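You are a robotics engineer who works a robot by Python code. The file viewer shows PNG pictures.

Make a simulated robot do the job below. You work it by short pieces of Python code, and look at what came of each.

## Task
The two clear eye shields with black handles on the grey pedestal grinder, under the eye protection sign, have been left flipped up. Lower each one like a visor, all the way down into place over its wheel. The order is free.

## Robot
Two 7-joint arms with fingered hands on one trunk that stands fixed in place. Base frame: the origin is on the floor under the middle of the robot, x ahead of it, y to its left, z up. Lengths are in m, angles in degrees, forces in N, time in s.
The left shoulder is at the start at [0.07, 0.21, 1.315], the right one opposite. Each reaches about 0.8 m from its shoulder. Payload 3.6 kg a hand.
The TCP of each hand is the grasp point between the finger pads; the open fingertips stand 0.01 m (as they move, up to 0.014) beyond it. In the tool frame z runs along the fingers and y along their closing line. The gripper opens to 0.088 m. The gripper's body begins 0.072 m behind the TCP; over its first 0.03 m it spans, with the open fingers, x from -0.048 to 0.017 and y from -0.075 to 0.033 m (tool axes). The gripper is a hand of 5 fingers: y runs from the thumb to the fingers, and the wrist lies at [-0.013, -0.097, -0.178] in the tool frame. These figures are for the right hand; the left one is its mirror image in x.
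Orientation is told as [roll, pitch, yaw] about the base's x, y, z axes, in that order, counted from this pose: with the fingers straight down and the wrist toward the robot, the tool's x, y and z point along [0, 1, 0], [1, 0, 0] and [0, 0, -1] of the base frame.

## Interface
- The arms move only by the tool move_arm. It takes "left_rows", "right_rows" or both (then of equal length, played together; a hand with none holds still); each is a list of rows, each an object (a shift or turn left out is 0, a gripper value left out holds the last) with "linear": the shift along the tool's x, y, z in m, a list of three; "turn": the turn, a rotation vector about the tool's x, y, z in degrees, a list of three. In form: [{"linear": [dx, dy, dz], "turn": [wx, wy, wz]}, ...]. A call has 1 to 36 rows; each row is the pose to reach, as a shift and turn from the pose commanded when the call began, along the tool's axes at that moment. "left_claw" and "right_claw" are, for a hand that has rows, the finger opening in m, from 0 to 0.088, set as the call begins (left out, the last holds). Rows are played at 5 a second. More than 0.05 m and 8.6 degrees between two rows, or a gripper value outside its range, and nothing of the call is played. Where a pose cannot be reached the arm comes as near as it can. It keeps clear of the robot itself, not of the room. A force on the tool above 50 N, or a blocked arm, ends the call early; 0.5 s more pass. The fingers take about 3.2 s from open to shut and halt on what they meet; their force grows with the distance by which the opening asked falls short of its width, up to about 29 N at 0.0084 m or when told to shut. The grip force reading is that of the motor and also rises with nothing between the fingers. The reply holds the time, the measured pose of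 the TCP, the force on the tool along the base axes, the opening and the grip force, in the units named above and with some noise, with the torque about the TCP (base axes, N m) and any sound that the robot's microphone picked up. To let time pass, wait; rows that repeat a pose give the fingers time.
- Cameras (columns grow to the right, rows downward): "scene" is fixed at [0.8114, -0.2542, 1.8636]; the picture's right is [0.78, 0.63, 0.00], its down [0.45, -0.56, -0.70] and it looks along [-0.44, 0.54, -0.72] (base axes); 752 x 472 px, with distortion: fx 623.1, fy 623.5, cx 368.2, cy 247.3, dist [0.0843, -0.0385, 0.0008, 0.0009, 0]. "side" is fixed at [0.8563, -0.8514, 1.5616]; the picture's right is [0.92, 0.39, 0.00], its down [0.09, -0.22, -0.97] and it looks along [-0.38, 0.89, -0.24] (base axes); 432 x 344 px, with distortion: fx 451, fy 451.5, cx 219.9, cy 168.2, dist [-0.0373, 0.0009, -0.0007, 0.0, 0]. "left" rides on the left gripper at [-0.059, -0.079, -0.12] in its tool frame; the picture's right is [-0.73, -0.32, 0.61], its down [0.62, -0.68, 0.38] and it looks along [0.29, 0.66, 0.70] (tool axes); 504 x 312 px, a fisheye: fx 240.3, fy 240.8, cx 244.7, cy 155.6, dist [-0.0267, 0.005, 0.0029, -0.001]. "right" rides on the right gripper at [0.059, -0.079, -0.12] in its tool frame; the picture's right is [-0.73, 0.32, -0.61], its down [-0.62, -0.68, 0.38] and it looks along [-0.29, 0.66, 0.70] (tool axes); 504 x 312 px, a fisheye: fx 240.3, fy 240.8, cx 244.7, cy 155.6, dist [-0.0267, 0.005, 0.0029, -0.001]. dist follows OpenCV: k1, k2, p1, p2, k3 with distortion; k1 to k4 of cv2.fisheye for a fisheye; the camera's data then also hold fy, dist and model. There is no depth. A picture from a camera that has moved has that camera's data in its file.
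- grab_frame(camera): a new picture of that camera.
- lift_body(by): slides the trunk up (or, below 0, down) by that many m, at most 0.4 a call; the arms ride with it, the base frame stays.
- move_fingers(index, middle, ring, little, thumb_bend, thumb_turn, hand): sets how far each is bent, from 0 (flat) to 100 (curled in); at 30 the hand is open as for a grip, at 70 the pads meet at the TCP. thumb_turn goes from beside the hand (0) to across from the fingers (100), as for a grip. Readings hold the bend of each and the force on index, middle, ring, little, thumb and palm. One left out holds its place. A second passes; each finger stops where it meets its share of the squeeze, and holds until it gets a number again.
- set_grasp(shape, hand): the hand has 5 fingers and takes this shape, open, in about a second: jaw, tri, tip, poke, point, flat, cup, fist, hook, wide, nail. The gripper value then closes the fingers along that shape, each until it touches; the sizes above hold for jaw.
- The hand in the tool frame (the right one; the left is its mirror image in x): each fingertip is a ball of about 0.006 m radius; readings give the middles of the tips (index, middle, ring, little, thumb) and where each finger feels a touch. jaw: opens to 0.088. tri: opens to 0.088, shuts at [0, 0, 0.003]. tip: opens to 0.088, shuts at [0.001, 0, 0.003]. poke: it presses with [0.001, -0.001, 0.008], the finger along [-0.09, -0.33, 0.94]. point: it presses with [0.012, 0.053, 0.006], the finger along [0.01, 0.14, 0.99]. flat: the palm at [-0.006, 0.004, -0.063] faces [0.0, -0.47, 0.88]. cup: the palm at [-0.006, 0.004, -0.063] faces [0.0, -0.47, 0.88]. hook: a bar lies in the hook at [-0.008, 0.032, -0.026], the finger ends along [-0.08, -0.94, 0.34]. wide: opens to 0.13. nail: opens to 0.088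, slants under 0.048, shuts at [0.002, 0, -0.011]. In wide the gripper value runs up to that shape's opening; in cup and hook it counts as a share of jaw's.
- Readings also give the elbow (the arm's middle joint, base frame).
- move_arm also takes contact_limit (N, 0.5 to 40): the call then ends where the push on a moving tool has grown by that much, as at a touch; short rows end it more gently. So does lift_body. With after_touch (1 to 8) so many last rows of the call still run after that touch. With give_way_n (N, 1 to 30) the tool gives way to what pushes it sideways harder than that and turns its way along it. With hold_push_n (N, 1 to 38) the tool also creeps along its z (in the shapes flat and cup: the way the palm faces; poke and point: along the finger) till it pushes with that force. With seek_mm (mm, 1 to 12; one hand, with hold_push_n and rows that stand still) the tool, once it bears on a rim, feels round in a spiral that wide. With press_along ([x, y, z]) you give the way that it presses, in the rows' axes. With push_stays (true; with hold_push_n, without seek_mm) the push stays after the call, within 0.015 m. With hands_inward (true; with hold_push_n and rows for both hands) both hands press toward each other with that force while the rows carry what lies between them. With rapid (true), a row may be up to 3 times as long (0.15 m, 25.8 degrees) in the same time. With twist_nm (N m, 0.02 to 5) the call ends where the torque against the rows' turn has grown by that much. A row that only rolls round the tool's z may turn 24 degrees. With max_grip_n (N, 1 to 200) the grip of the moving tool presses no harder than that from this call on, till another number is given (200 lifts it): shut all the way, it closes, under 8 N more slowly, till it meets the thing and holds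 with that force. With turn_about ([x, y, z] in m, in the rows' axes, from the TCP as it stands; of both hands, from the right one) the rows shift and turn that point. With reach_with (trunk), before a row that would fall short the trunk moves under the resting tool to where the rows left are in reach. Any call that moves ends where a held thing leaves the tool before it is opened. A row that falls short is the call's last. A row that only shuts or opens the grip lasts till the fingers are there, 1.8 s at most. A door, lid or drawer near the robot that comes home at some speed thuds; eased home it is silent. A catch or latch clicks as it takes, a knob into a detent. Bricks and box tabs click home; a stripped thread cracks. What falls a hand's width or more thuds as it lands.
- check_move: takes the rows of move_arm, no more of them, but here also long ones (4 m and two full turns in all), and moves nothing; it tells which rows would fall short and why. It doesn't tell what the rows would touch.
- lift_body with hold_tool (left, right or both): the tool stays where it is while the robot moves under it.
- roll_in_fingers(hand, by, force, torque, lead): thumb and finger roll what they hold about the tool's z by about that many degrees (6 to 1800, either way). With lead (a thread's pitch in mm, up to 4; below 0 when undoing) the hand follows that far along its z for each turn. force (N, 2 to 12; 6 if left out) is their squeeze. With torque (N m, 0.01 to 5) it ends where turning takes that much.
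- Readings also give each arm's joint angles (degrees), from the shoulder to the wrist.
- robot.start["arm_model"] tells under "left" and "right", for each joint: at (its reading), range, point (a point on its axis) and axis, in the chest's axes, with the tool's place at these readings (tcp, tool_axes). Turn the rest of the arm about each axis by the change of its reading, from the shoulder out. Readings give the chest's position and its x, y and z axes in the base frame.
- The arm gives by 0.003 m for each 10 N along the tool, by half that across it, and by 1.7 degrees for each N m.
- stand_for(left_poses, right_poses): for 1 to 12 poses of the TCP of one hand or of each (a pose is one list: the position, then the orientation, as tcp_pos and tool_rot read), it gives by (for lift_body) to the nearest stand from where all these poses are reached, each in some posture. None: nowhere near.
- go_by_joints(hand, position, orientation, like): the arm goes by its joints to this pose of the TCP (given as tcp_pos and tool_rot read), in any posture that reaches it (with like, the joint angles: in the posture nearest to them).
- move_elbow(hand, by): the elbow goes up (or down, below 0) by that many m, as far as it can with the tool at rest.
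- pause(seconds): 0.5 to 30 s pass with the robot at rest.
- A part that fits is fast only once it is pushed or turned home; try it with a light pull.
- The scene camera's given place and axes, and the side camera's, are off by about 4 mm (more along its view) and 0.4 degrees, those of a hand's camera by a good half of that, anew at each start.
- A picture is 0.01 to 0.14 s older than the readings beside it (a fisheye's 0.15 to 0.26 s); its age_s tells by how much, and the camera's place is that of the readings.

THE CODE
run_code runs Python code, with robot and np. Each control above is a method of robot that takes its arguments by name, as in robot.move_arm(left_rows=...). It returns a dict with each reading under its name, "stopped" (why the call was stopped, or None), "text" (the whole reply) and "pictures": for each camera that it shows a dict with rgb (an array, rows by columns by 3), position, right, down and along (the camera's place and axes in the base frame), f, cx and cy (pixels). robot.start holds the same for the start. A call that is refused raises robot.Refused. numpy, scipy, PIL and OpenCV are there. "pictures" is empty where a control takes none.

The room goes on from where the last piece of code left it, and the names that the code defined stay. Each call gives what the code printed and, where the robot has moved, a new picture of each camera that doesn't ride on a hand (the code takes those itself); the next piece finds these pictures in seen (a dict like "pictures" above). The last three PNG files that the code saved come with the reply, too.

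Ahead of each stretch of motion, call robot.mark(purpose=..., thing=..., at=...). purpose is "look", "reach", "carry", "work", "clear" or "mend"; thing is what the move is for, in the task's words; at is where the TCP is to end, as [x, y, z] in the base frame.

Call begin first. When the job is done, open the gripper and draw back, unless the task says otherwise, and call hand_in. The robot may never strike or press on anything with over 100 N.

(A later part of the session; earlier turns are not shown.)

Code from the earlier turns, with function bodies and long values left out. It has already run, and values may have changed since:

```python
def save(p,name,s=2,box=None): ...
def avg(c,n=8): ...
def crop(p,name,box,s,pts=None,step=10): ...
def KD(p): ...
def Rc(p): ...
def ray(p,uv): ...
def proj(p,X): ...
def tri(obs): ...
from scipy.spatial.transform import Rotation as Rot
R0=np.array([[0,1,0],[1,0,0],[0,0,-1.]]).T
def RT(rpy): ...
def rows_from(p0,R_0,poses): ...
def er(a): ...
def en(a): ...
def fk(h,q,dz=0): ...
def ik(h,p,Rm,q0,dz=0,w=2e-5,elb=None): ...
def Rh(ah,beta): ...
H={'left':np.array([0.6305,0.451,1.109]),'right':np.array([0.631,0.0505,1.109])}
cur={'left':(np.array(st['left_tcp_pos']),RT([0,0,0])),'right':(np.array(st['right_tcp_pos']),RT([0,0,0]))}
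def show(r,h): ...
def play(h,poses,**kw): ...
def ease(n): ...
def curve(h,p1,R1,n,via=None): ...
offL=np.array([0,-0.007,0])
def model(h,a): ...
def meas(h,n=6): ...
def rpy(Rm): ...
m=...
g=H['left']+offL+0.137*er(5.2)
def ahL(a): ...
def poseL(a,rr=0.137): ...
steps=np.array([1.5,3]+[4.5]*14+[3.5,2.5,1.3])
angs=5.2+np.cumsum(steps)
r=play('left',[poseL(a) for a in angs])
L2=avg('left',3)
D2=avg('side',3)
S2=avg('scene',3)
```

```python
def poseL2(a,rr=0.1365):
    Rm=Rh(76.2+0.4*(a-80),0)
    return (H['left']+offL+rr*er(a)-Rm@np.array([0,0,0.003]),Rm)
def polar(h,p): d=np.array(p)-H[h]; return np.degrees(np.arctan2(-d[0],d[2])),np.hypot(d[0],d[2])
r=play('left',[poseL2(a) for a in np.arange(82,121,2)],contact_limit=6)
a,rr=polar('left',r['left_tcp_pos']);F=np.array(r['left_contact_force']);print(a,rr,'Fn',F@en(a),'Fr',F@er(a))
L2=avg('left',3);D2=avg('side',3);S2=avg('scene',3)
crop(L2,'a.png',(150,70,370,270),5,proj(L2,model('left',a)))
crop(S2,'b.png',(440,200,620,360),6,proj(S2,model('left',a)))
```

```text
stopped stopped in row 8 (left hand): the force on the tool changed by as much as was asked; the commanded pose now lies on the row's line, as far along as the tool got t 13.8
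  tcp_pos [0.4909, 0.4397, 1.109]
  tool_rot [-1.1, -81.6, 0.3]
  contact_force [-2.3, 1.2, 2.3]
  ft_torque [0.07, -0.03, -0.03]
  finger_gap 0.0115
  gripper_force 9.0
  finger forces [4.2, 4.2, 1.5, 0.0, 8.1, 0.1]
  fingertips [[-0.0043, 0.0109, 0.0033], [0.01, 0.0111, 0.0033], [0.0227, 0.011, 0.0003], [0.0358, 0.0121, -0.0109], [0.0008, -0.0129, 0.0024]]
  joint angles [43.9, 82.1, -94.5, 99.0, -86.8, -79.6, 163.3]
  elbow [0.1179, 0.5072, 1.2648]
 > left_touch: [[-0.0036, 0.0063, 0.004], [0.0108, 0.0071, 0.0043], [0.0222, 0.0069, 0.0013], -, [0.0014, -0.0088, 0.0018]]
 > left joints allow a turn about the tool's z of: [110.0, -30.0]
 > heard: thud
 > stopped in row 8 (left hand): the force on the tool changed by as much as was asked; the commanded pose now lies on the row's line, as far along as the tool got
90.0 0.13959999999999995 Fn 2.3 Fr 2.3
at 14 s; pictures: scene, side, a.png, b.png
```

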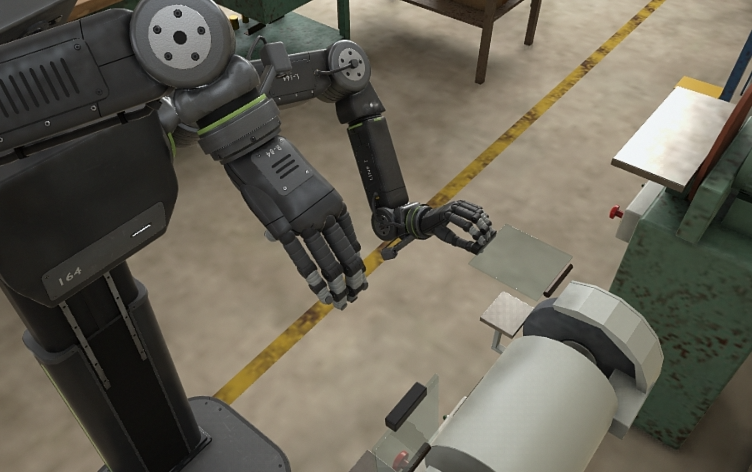

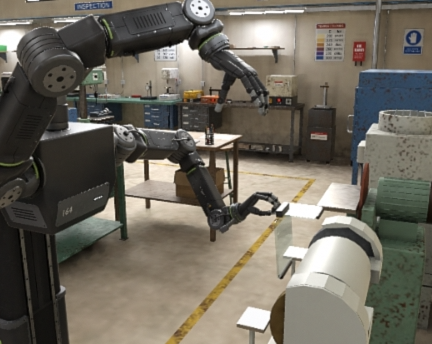

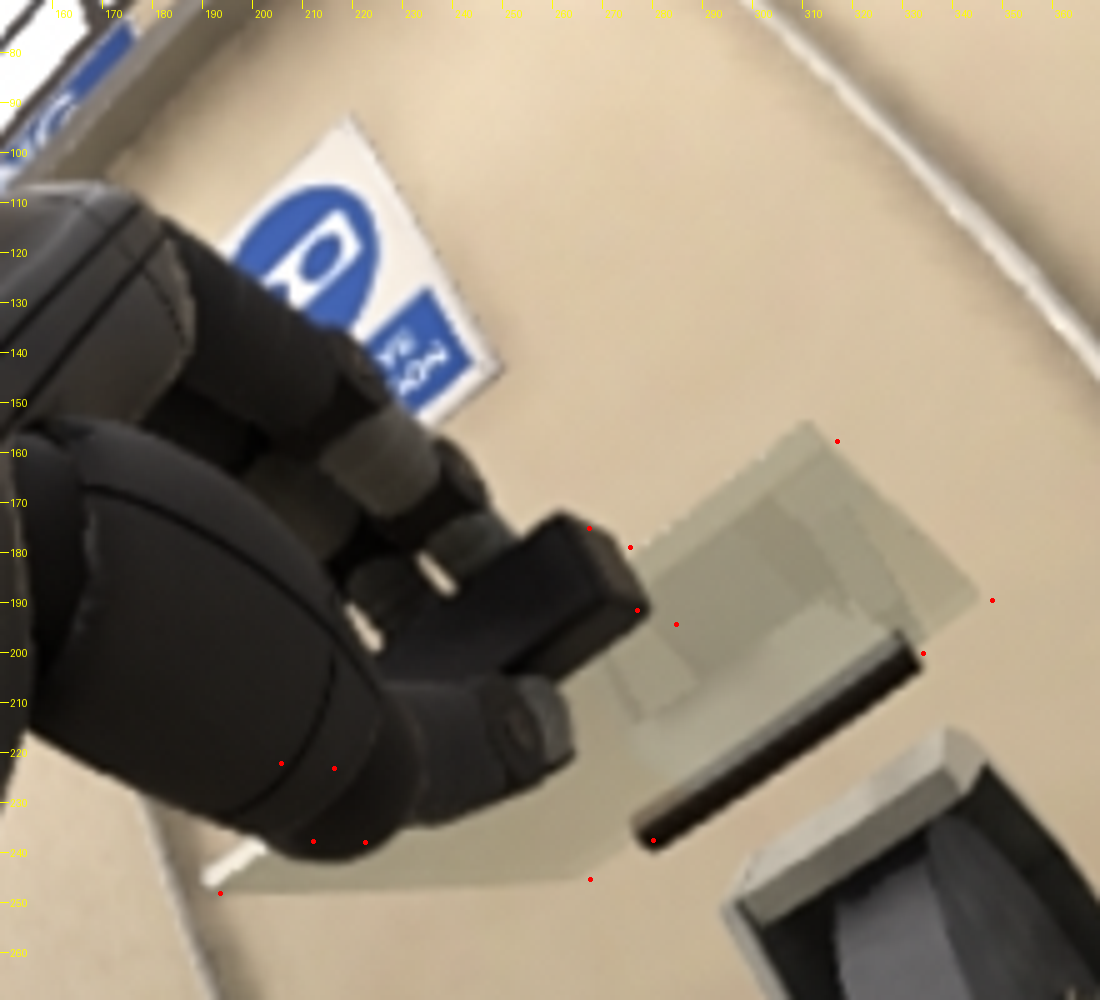

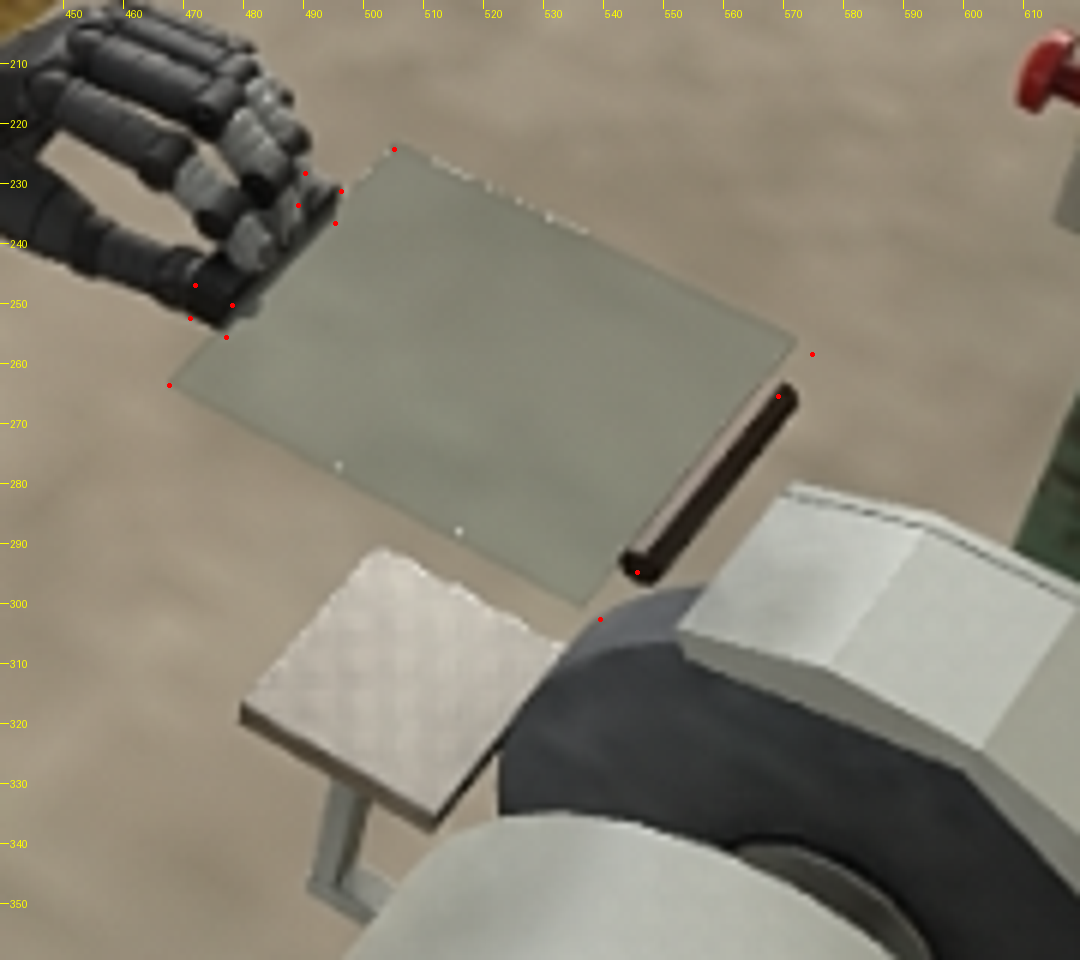

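```python
p0,R_0=cur['left']
poses=[(p0+0.1396*(er(90+d)-er(90)),R_0) for d in [0.6,1.2,1.8,1.8,1.8]]
robot.mark(purpose='work',thing='left eye shield',at=poses[-1][0].tolist())
r=play('left',poses,contact_limit=10)
a,rr=polar('left',r['left_tcp_pos']);F=np.array(r['left_contact_force']);print(a,rr,'Fn',F@en(a),'Fr',F@er(a))
S3=avg('scene',3)
crop(S3,'b.png',(440,200,620,360),6,proj(S3,model('left',90)))
```

```text
stopped None t 15.0
  tcp_pos [0.4903, 0.4413, 1.1083]
  tool_rot [1.6, -82.1, -2.4]
  contact_force [-2.8, 0.1, 8.1]
  ft_torque [0.12, -0.09, -0.01]
  finger_gap 0.0115
  gripper_force 9.0
  finger forces [5.9, 6.0, 2.5, 0.0, 6.0, 0.1]
  fingertips [[-0.0043, 0.0109, 0.0033], [0.01, 0.0111, 0.0033], [0.0227, 0.011, 0.0003], [0.0358, 0.0121, -0.0109], [0.0001, -0.0121, 0.0019]]
  joint angles [43.7, 81.4, -94.5, 97.8, -87.2, -80.4, 163.6]
  elbow [0.1185, 0.5077, 1.2611]
 > left_touch: [[-0.0042, 0.0076, 0.0045], [0.0106, 0.0079, 0.0046], [0.0234, 0.0069, 0.0007], -, [0.0002, -0.0078, 0.0016]]
 > left joints allow a turn about the tool's z of: [110.0, -20.0]
90.28606784872785 0.14020174749267564 Fn 8.113878894836372 Fr 2.759523379123446
at 15 s; pictures: scene, side, b.png
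```

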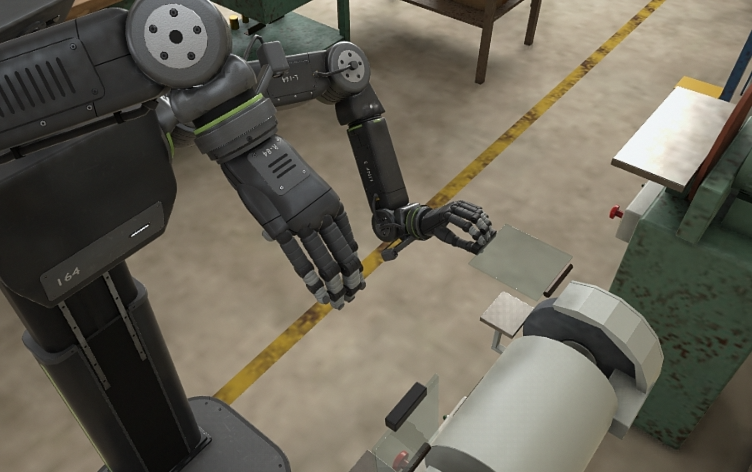

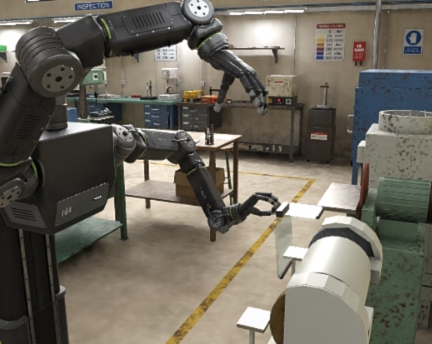

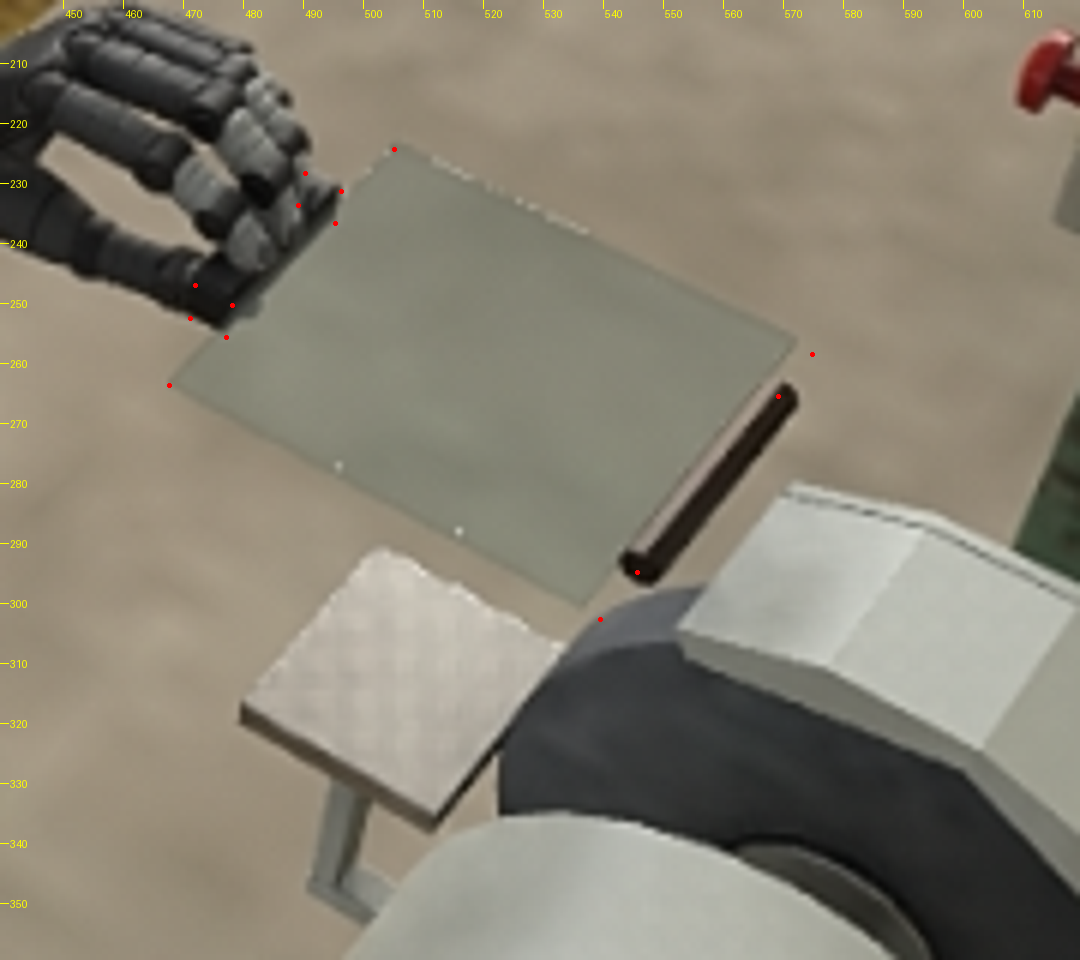

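```python
p0,R_0=cur['left']
back=np.array([0.40,0.445,1.125])
robot.mark(purpose='clear',thing='left eye shield',at=back.tolist())
poses=[(p0,R_0)]*3+curve('left',back,Rh(70,0),8,via=[0.45,0.441,1.107])
r=play('left',poses,left_claw=0.07)
S3=avg('scene',3)
crop(S3,'b.png',(440,200,620,360),6,proj(S3,model('left',90)))
h='right'
cur[h]=(np.array(r['right_tcp_pos']),RT(r['right_tool_rot'])); print(cur[h][0],r['right_joint angles'],r['chest position'])
for beta in [0,20,35,45,50,55]:
  for p0,p1 in [(5,92),(5,75),(5,55),(0,35)]:
    poses=[(H[h]+0.19*er(5),Rh(p0,beta))]+[(H[h]+0.137*er(a),Rh(p0+(p1-p0)*(a-5)/88,beta)) for a in np.linspace(5,93,9)]
    t=robot.check_move(**{h+'_rows':rows_from(*cur[h],poses)})
    print(beta,p0,p1,t['text'].split('\n')[0][:130])
```

```text
stopped None t 19.6
  tcp_pos [0.4028, 0.4464, 1.1244]
  tool_rot [0.4, -70.1, 0.6]
  contact_force [0.1, 0.0, -0.5]
  ft_torque [0.01, 0.03, 0.0]
  finger_gap 0.0724
  gripper_force 0.2
  finger forces [0.0, 0.0, 0.1, 0.0, 0.0, 0.0]
  fingertips [[-0.0053, 0.0409, 0.0048], [0.0095, 0.0409, 0.0042], [0.0229, 0.0421, 0.0004], [0.0354, 0.0392, -0.0117], [0.0011, -0.0409, 0.0038]]
  joint angles [38.3, 101.2, -96.7, 119.2, -85.9, -76.0, 160.7]
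  elbow [0.0454, 0.5175, 1.3377]
 > left joints allow a turn about the tool's z of: [230.0, -40.0]
[0.535 0.009 1.46 ] [142.9, 8.3, -109.5, 67.7, -68.8, 80.7, -125.0] [0.0023, 0.001, 1.3157]
0 5 92 right hand would fall short: row 6, 7, 8, 9, 10 (row 6: the arm would meet the robot's body; short by 0.003 m and 1.0 degrees; ano
0 5 75 right hand would fall short: row 7, 8, 9, 10 (row 7: the arm would meet the robot's body; short by 0.012 m and 4.0 degrees; anothe
0 5 55 right hand would fall short: row 8, 9, 10 (row 8: the arm would meet the robot's body; short by 0.007 m and 2.0 degrees; another p
0 0 35 every row is in reach
20 5 92 right hand would fall short: row 7, 8, 9, 10 (row 7: joint 3, 5, 6 at its end (1 is at the shoulder); short by 0.027 m and 11.0 de
20 5 75 right hand would fall short: row 7, 8, 9, 10 (row 7: joint 3, 5, 6 at its end (1 is at the shoulder); short by 0.007 m and 2.0 deg
20 5 55 right hand would fall short: row 9, 10 (row 9: joint 3, 5, 6 at its end (1 is at the shoulder); short by 0.027 m and 7.0 degrees; 
20 0 35 every row is in reach
35 5 92 right hand would fall short: row 5, 6, 7, 8, 9, 10 (row 5: joint 5 at its end (1 is at the shoulder); short by 0.019 m and 8.0 deg
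35 5 75 right hand would fall short: row 5, 6, 7, 8, 9, 10 (row 5: joint 5 at its end (1 is at the shoulder); short by 0.009 m and 3.0 deg
35 5 55 right hand would fall short: row 6, 7, 8, 9, 10 (row 6: joint 5 at its end (1 is at the shoulder); short by 0.014 m and 3.0 degree
35 0 35 right hand would fall short: row 8, 9, 10 (row 8: joint 5 at its end (1 is at the shoulder); short by 0.025 m and 4.0 degrees; ano
45 5 92 right hand would fall short: row 10 (row 10: joint 5, 7 at its end (1 is at the shoulder); short by 0.018 m and 8.0 degrees; anoth
45 5 75 right hand would fall short: row 6, 7, 8, 9, 10 (row 6: joint 3, 7 at its end (1 is at the shoulder); short by 0.01 m and 3.0 degr
45 5 55 right hand would fall short: row 7, 8, 9, 10 (row 7: joint 3, 7 at its end (1 is at the shoulder); short by 0.01 m and 2.0 degrees
45 0 35 right hand would fall short: row 8, 9, 10 (row 8: joint 5 at its end (1 is at the shoulder); short by 0.022 m and 4.0 degrees; ano
50 5 92 every row is in reach
50 5 75 every row is in reach
50 5 55 every row is in reach
50 0 35 every row is in reach
55 5 92 every row is in reach
55 5 75 every row is in reach
55 5 55 every row is in reach
55 0 35 every row is in reach
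at 20 s; pictures: scene, side, b.png
```

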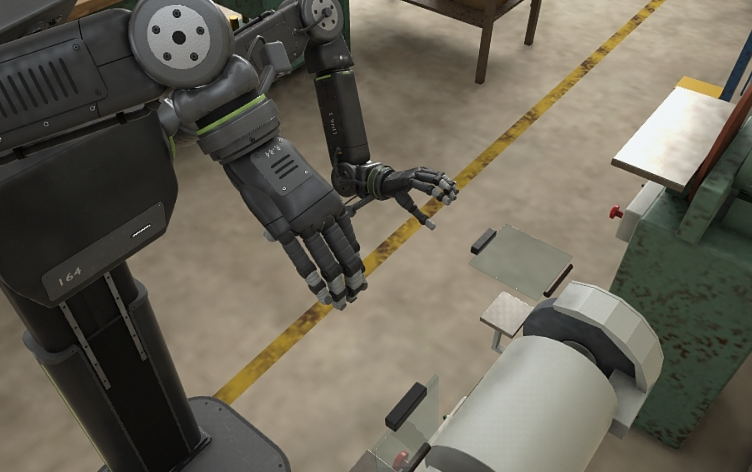

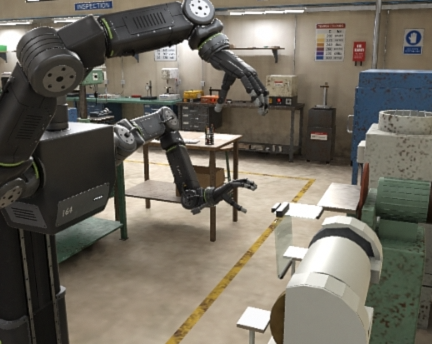

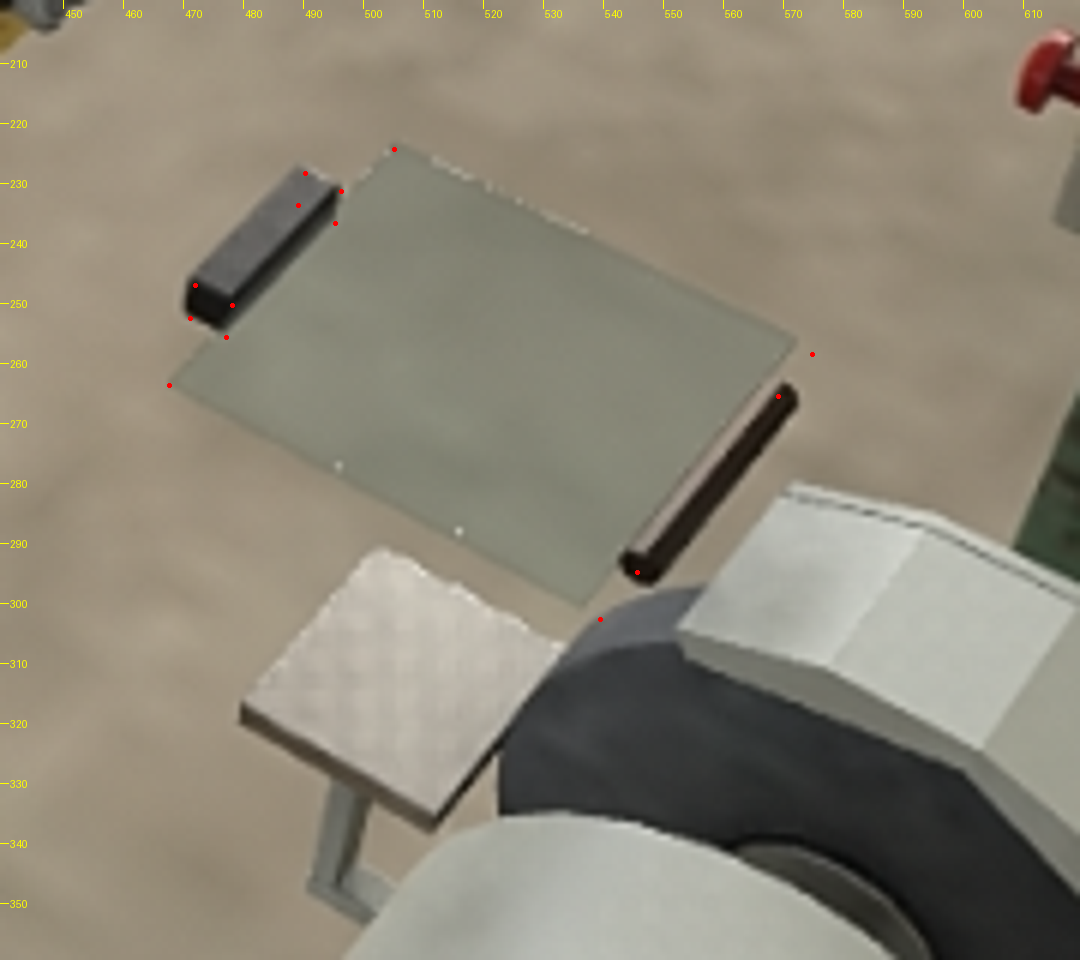

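```python
h='right'; H[h]=np.array([0.6295,0.0505,1.109]); B=57
def poseR(a,rr=0.137,dy=0.0): return (H[h]+[0,dy,0]+rr*er(a),Rh(a,B))
pre=poseR(5.2,0.19,-0.025)
path=curve(h,pre[0],pre[1],14,via=[0.60,0.01,1.39])
t=robot.check_move(right_rows=rows_from(*cur[h],path+[poseR(a) for a in np.linspace(5.2,93,19)]))['text'].split('\n')[0]; print(t)
if t.startswith('every'):
    robot.mark(purpose='reach',thing='black handle of the right eye shield',at=poseR(5.2)[0].tolist())
    r=play(h,path,right_claw=0.042); print(cur[h][0].round(4).tolist(),rpy(cur[h][1]))
    R2=avg('right',5);D2=avg('side',3)
    crop(R2,'a.png',(130,60,370,300),4,proj(R2,model(h,5.2)))
    crop(D2,'b.png',(200,130,330,290),6,proj(D2,model(h,5.2)))
    print(robot.check_move(right_rows=rows_from(*cur[h],[poseR(a) for a in np.linspace(5.2,93,25)]))['text'].split('\n')[0])
```

```text
every row is in reach
stopped None t 23.8
  tcp_pos [0.6122, 0.0246, 1.2981]
  tool_rot [56.9, -5.4, -0.2]
  contact_force [-0.5, 0.2, -0.8]
  ft_torque [0.01, 0.02, 0.01]
  finger_gap 0.0416
  gripper_force 0.1
  finger forces [0.0, 0.0, 0.0, 0.0, 0.1, 0.0]
  fingertips [[0.0045, 0.0259, 0.0035], [-0.009, 0.0269, 0.0028], [-0.0229, 0.0283, -0.0006], [-0.0356, 0.0289, -0.0099], [0.0004, -0.028, 0.0032]]
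  joint angles [117.2, 32.5, -116.5, 95.5, -108.9, 13.1, -72.1]
  elbow [0.319, -0.3513, 1.4274]
 > right joints allow a turn about the tool's z of: [100.0, -110.0]
[0.6123, 0.0255, 1.2982] [57.  -5.2 -0. ]
every row is in reach
at 24 s; pictures: scene, side, a.png, b.png
```

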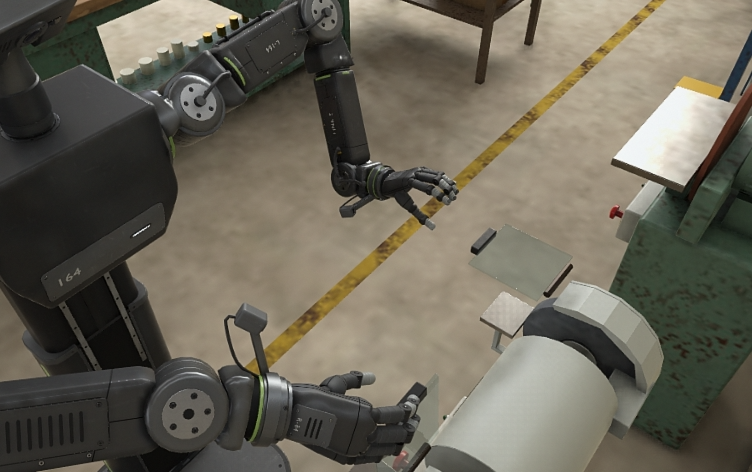

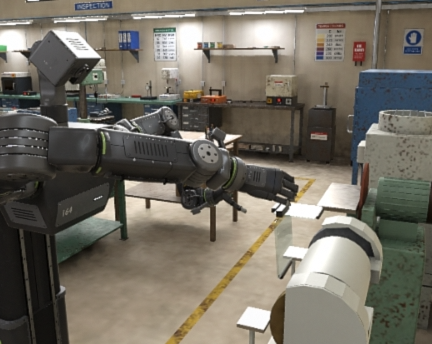

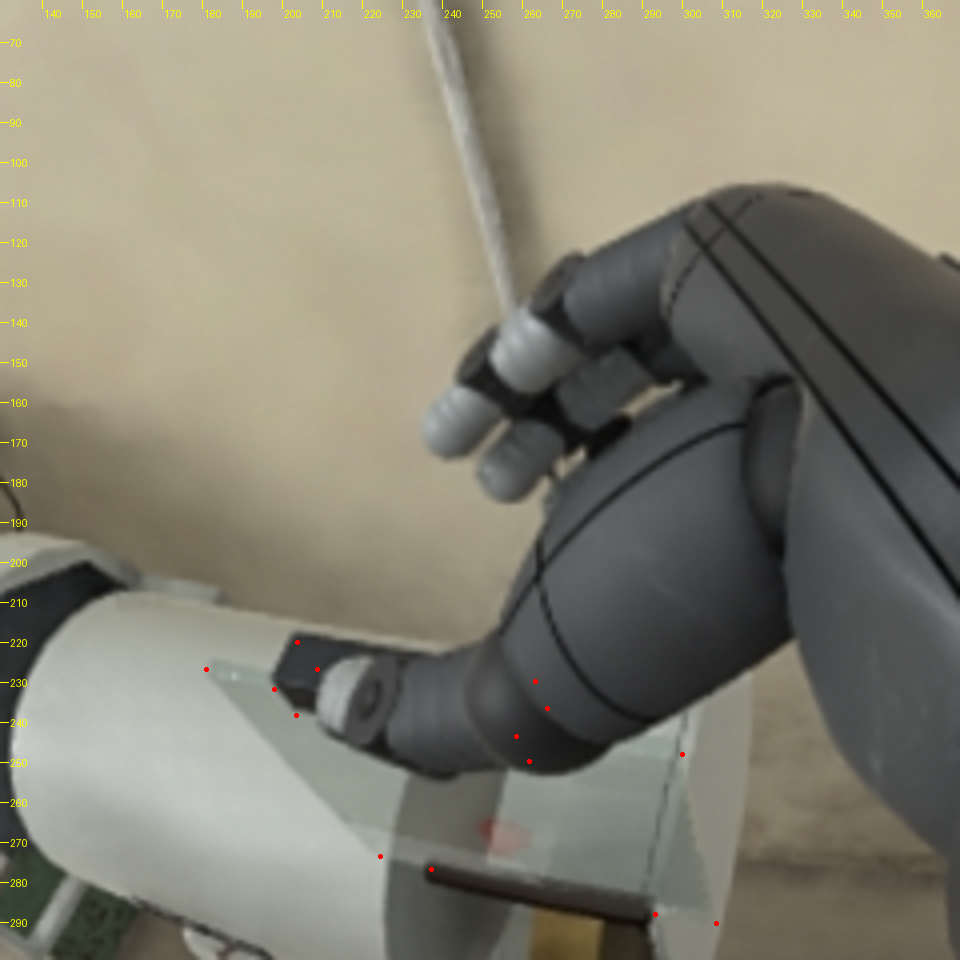

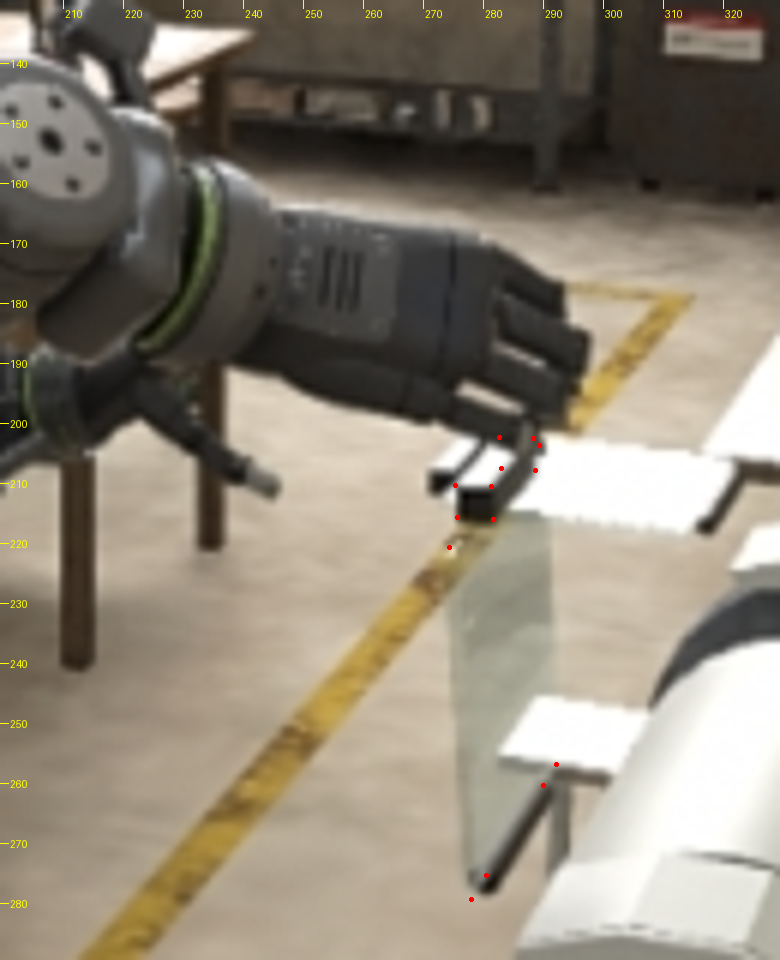

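```python
DY=-0.008
g=poseR(5.2,0.137,DY)
r=play(h,curve(h,g[0],g[1],6),right_claw=0.028)
if not r['stopped'] and np.linalg.norm(r['right_contact_force'])<3:
    r=play(h,[g],right_claw=0.0,max_grip_n=9)
R2=avg('right',3);S2=avg('scene',3)
crop(R2,'a.png',(130,60,370,300),4,proj(R2,model(h,5.2)))
crop(S2,'b.png',(280,340,470,472),5,proj(S2,model(h,5.2)))
steps=np.array([1.5,3]+[4.0]*17+[3,2.3,1.5]); angs=5.2+np.cumsum(steps); print(angs)
print(robot.check_move(right_rows=rows_from(*cur[h],[poseR(a,0.137,DY) for a in list(angs)+[87,90,93]]))['text'].split('\n')[0])
```

```text
stopped None t 25.4
  tcp_pos [0.618, 0.0403, 1.2461]
  tool_rot [56.9, -5.4, -0.2]
  contact_force [1.6, 0.8, -0.1]
  ft_torque [0.01, -0.03, -0.01]
  finger_gap 0.0287
  gripper_force 0.0
  finger forces [0.0, 0.0, 0.0, 0.0, 0.0, 0.0]
  fingertips [[0.0049, 0.0193, 0.0027], [-0.0096, 0.0203, 0.0025], [-0.0228, 0.02, -0.0008], [-0.0359, 0.0216, -0.0102], [-0.0001, -0.0205, 0.0023]]
  joint angles [104.2, 31.8, -107.9, 94.2, -125.6, 16.9, -64.8]
  elbow [0.339, -0.3475, 1.3735]
 > right joints allow a turn about the tool's z of: [100.0, -110.0]
stopped None t 27.1
  tcp_pos [0.6193, 0.0411, 1.2468]
  tool_rot [56.9, -5.4, -0.2]
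  contact_force [2.1, -0.9, 1.0]
  ft_torque [0.02, -0.05, 0.02]
  finger_gap 0.0113
  gripper_force 8.9
  finger forces [4.2, 3.0, 1.3, 0.2, 7.0, 0.1]
  fingertips [[0.0068, 0.0113, 0.0029], [-0.01, 0.0111, 0.0036], [-0.0234, 0.007, -0.0001], [-0.0359, 0.0074, -0.0098], [0.0, -0.0113, 0.0023]]
  joint angles [104.1, 31.8, -107.8, 94.2, -125.8, 17.0, -64.8]
  elbow [0.34, -0.35, 1.3739]
 > right_touch: [[0.0062, 0.006, 0.0026], [-0.0101, 0.0075, 0.0043], [-0.0219, 0.0013, -0.0007], -, [-0.0001, -0.0081, 0.0018]]
 > right joints allow a turn about the tool's z of: [100.0, -110.0]
[ 6.7  9.7 13.7 17.7 21.7 25.7 29.7 33.7 37.7 41.7 45.7 49.7 53.7 57.7 61.7 65.7 69.7 73.7 77.7 80.7 83.  84.5]
every row is in reach
at 27 s; pictures: scene, side, a.png, b.png
```

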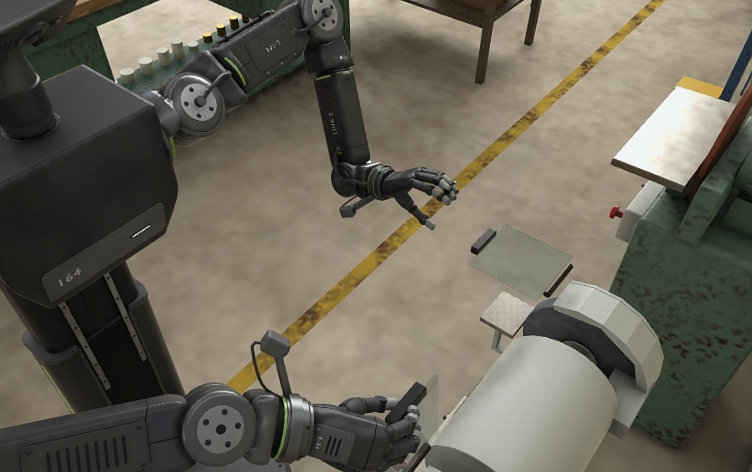

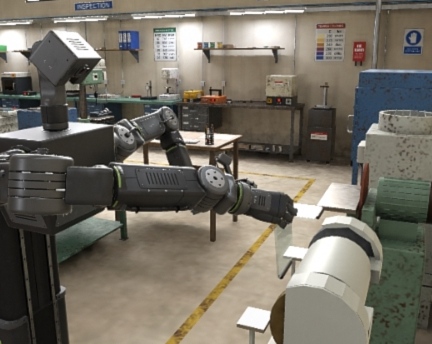

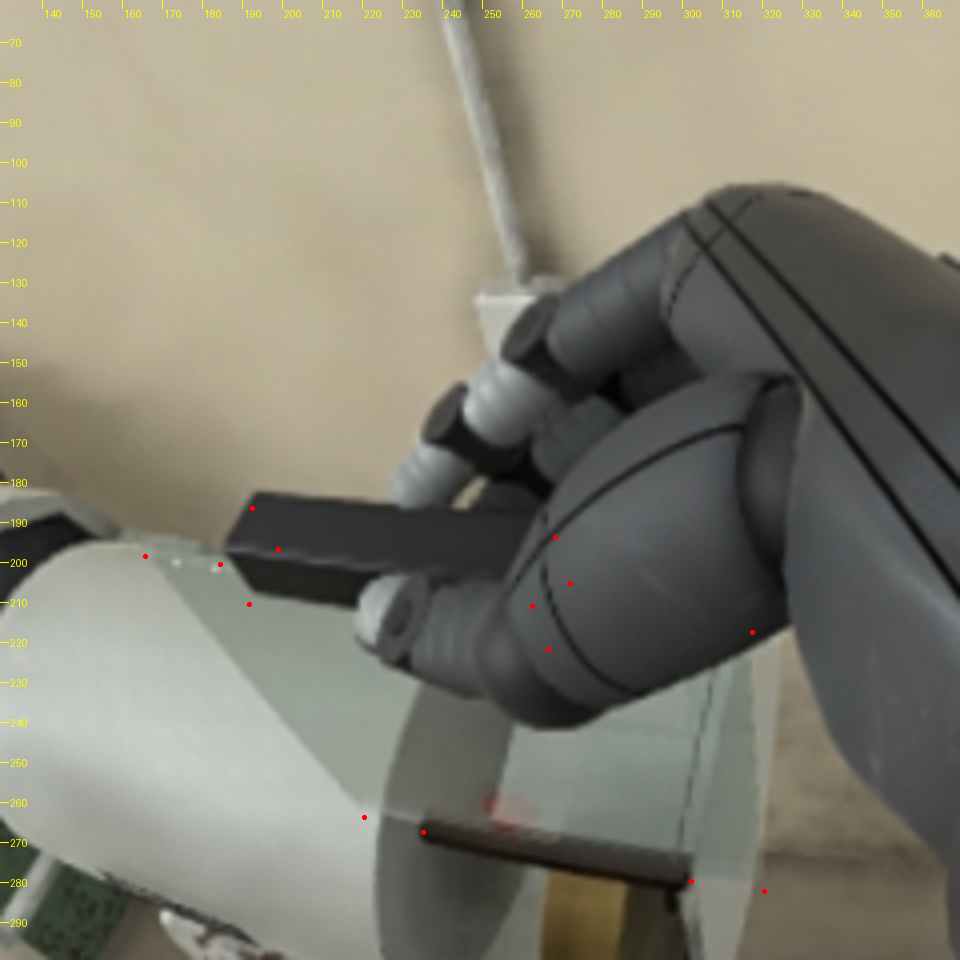

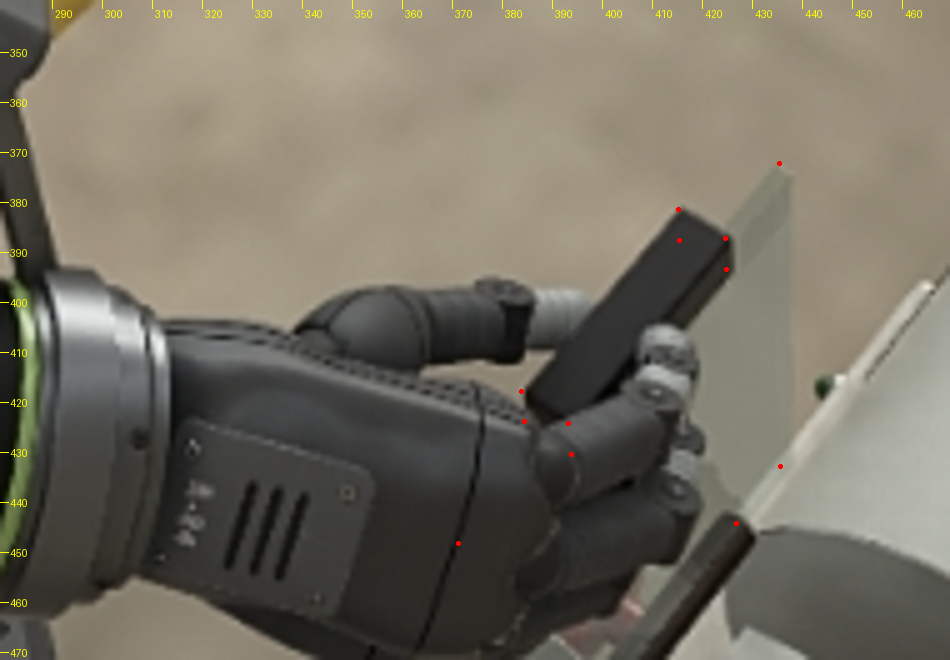

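```python
robot.mark(purpose='work',thing='right eye shield',at=poseR(90,0.137,DY)[0].tolist())
def pr(a): return poseR(a,0.137+0.001*min(a/85,1),DY)
r=play(h,[pr(a) for a in angs])
a,rr=polar(h,r['right_tcp_pos']);F=np.array(r['right_contact_force']);print(a,rr,'Fn',F@en(a),'Fr',F@er(a))
fin=[pr(x) for x in [85.7,86.7,87.5,88.1,88.6,89.0,89.4,89.8,90.2,90.6,91.1,91.6,92.0,92.0]]
t=robot.check_move(right_rows=rows_from(*cur[h],fin))['text'].split('\n')[0];print(t)
if not r['stopped'] and t.startswith('every') and np.linalg.norm(F)<9 and r['right_finger_gap']>0.008:
    r=play(h,fin,contact_limit=7)
    a,rr=polar(h,r['right_tcp_pos']);F=np.array(r['right_contact_force']);print(a,rr,'Fn',F@en(a),'Fr',F@er(a))
R2=avg('right',3);D2=avg('side',3)
crop(R2,'a.png',(130,60,370,300),4,proj(R2,model(h,90)))
crop(D2,'b.png',(170,180,350,330),6,np.vstack([proj(D2,model(h,90)),proj(D2,model('left',90))]))
```

```text
stopped None t 32.0
  tcp_pos [0.4915, 0.0408, 1.1234]
  tool_rot [56.7, -84.7, 0.3]
  contact_force [-1.6, -2.1, 1.3]
  ft_torque [-0.01, -0.04, -0.03]
  finger_gap 0.0103
  gripper_force 9.0
  finger forces [5.1, 2.8, 1.4, 0.1, 8.2, 0.0]
  fingertips [[0.0051, 0.0107, 0.0033], [-0.009, 0.0108, 0.0038], [-0.0235, 0.0064, 0.0003], [-0.0359, 0.0074, -0.0098], [0.0008, -0.0122, 0.0026]]
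  joint angles [17.8, 23.2, -46.1, 97.1, -165.0, -32.1, -158.0]
  elbow [0.1766, -0.3129, 1.045]
 > right_touch: [[0.0046, 0.0066, 0.0033], [-0.0092, 0.0066, 0.004], [-0.0231, 0.0022, 0.0003], -, [0.0011, -0.0086, 0.0017]]
 > right joints allow a turn about the tool's z of: [60.0, -20.0]
84.04286888529181 0.13874927026835127 Fn 1.126924845785411 Fr 1.7262793493382027
every row is in reach
stopped None t 35.5
  tcp_pos [0.4903, 0.0411, 1.1068]
  tool_rot [-121.5, -87.7, 178.4]
  contact_force [-1.2, 0.0, 5.3]
  ft_torque [-0.02, -0.05, 0.02]
  finger_gap 0.0119
  gripper_force 8.9
  finger forces [5.6, 4.1, 2.1, 0.5, 7.0, 0.0]
  fingertips [[0.005, 0.0117, 0.003], [-0.0088, 0.0118, 0.0042], [-0.0235, 0.0069, 0.0006], [-0.0359, 0.0074, -0.0098], [0.0007, -0.0104, 0.0026]]
  joint angles [22.0, 23.7, -52.0, 89.2, -162.5, -44.1, -164.2]
  elbow [0.1975, -0.314, 1.0538]
 > right_touch: [[0.0056, 0.0091, 0.0033], [-0.0089, 0.0076, 0.0029], [-0.0226, 0.0027, 0.0008], [-0.0368, 0.0018, -0.0102], [0.0004, -0.0072, 0.0012]]
 > right joints allow a turn about the tool's z of: [70.0, -10.0]
90.90546135988403 0.13921738397197378 Fn 5.318301341943413 Fr 1.1160962486644623
at 36 s; pictures: scene, side, a.png, b.png
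```

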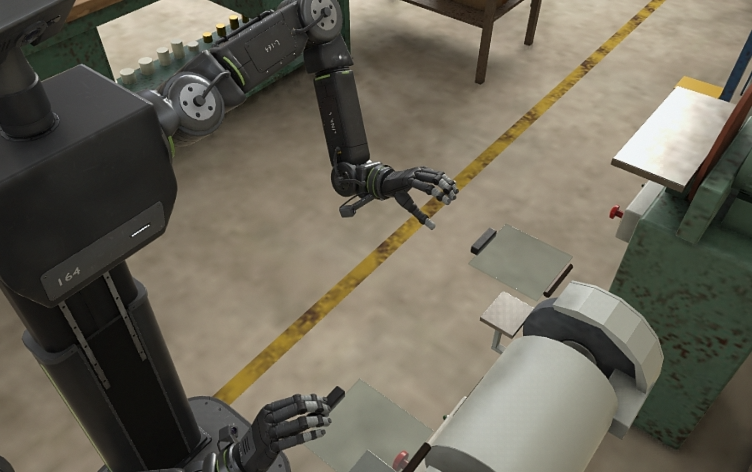

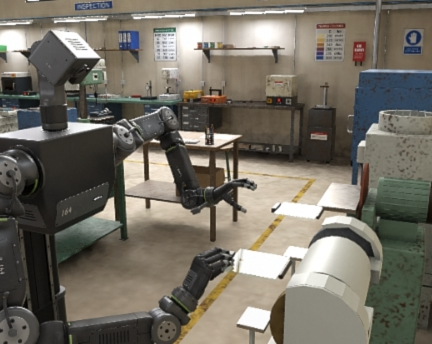

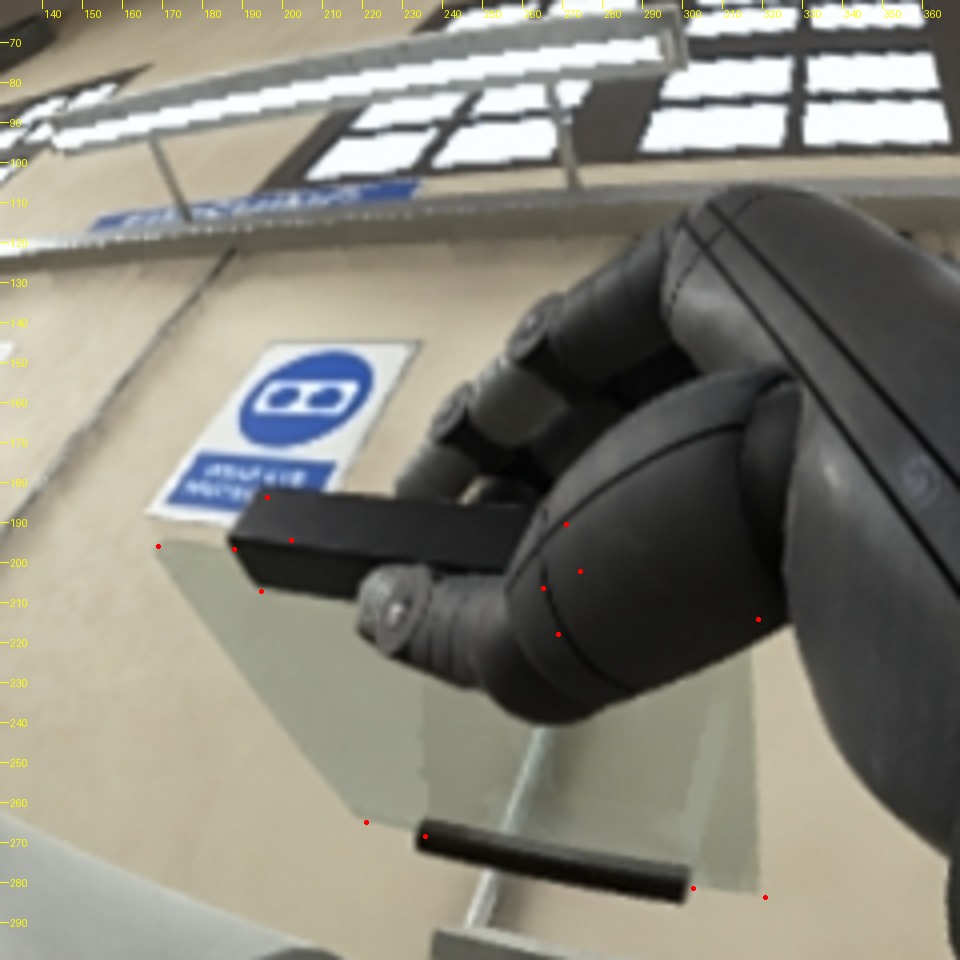

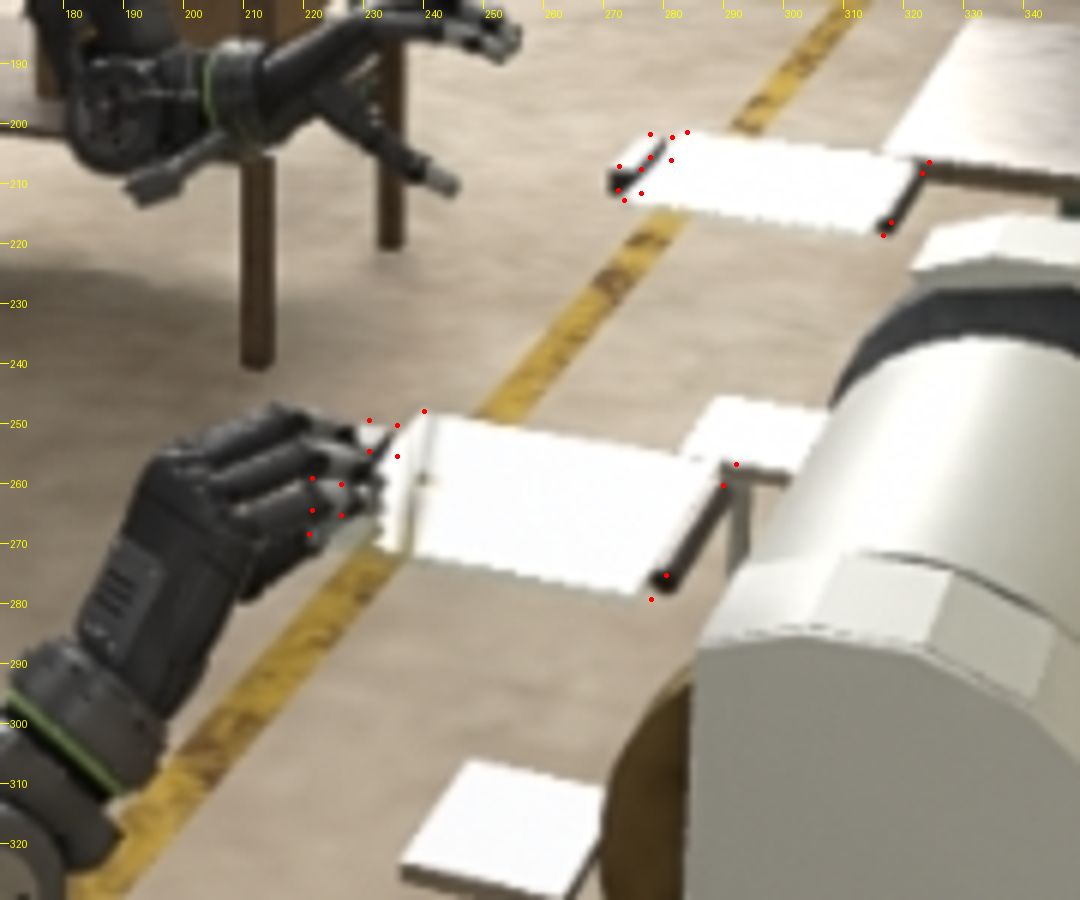

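```python
p0,R_0=cur[h]
for back,Rb in [([0.405,-0.03,1.115],Rh(85,B)),([0.42,-0.05,1.115],Rh(85,B)),([0.42,-0.05,1.115],Rh(85,B+8))]:
    poses=[(p0,R_0)]*3+curve(h,np.array(back),Rb,8,via=[0.45,0.02,1.106])
    t=robot.check_move(right_rows=rows_from(*cur[h],poses))['text'].split('\n')[0];print(back,t)
    if t.startswith('every'):
        robot.mark(purpose='clear',thing='right eye shield',at=back)
        r=play(h,poses,right_claw=0.07);break
D2=avg('side',4);S2=avg('scene',4)
crop(D2,'b.png',(170,180,350,330),6,np.vstack([proj(D2,model(h,90)),proj(D2,model('left',90))]))
crop(S2,'a.png',(270,200,620,472),3,np.vstack([proj(S2,model(h,90)),proj(S2,model('left',90))]),step=50)
```

```text
[0.405, -0.03, 1.115] every row is in reach
stopped None t 40.0
  tcp_pos [0.4031, -0.0312, 1.1152]
  tool_rot [57.5, -84.9, -0.6]
  contact_force [0.7, -0.1, -0.1]
  ft_torque [0.01, -0.01, 0.02]
  finger_gap 0.0705
  gripper_force 0.1
  finger forces [0.0, 0.0, 0.1, 0.0, 0.0, 0.0]
  fingertips [[0.0049, 0.0407, 0.0048], [-0.0096, 0.041, 0.0033], [-0.0229, 0.0413, -0.0001], [-0.0359, 0.0414, -0.0125], [0.0, -0.042, 0.0027]]
  joint angles [3.7, 40.9, -44.6, 114.1, -156.1, -38.6, -166.6]
  elbow [0.1041, -0.3961, 1.0737]
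 > right joints allow a turn about the tool's z of: [60.0, -20.0]
at 40 s; pictures: scene, side, b.png, a.png
```

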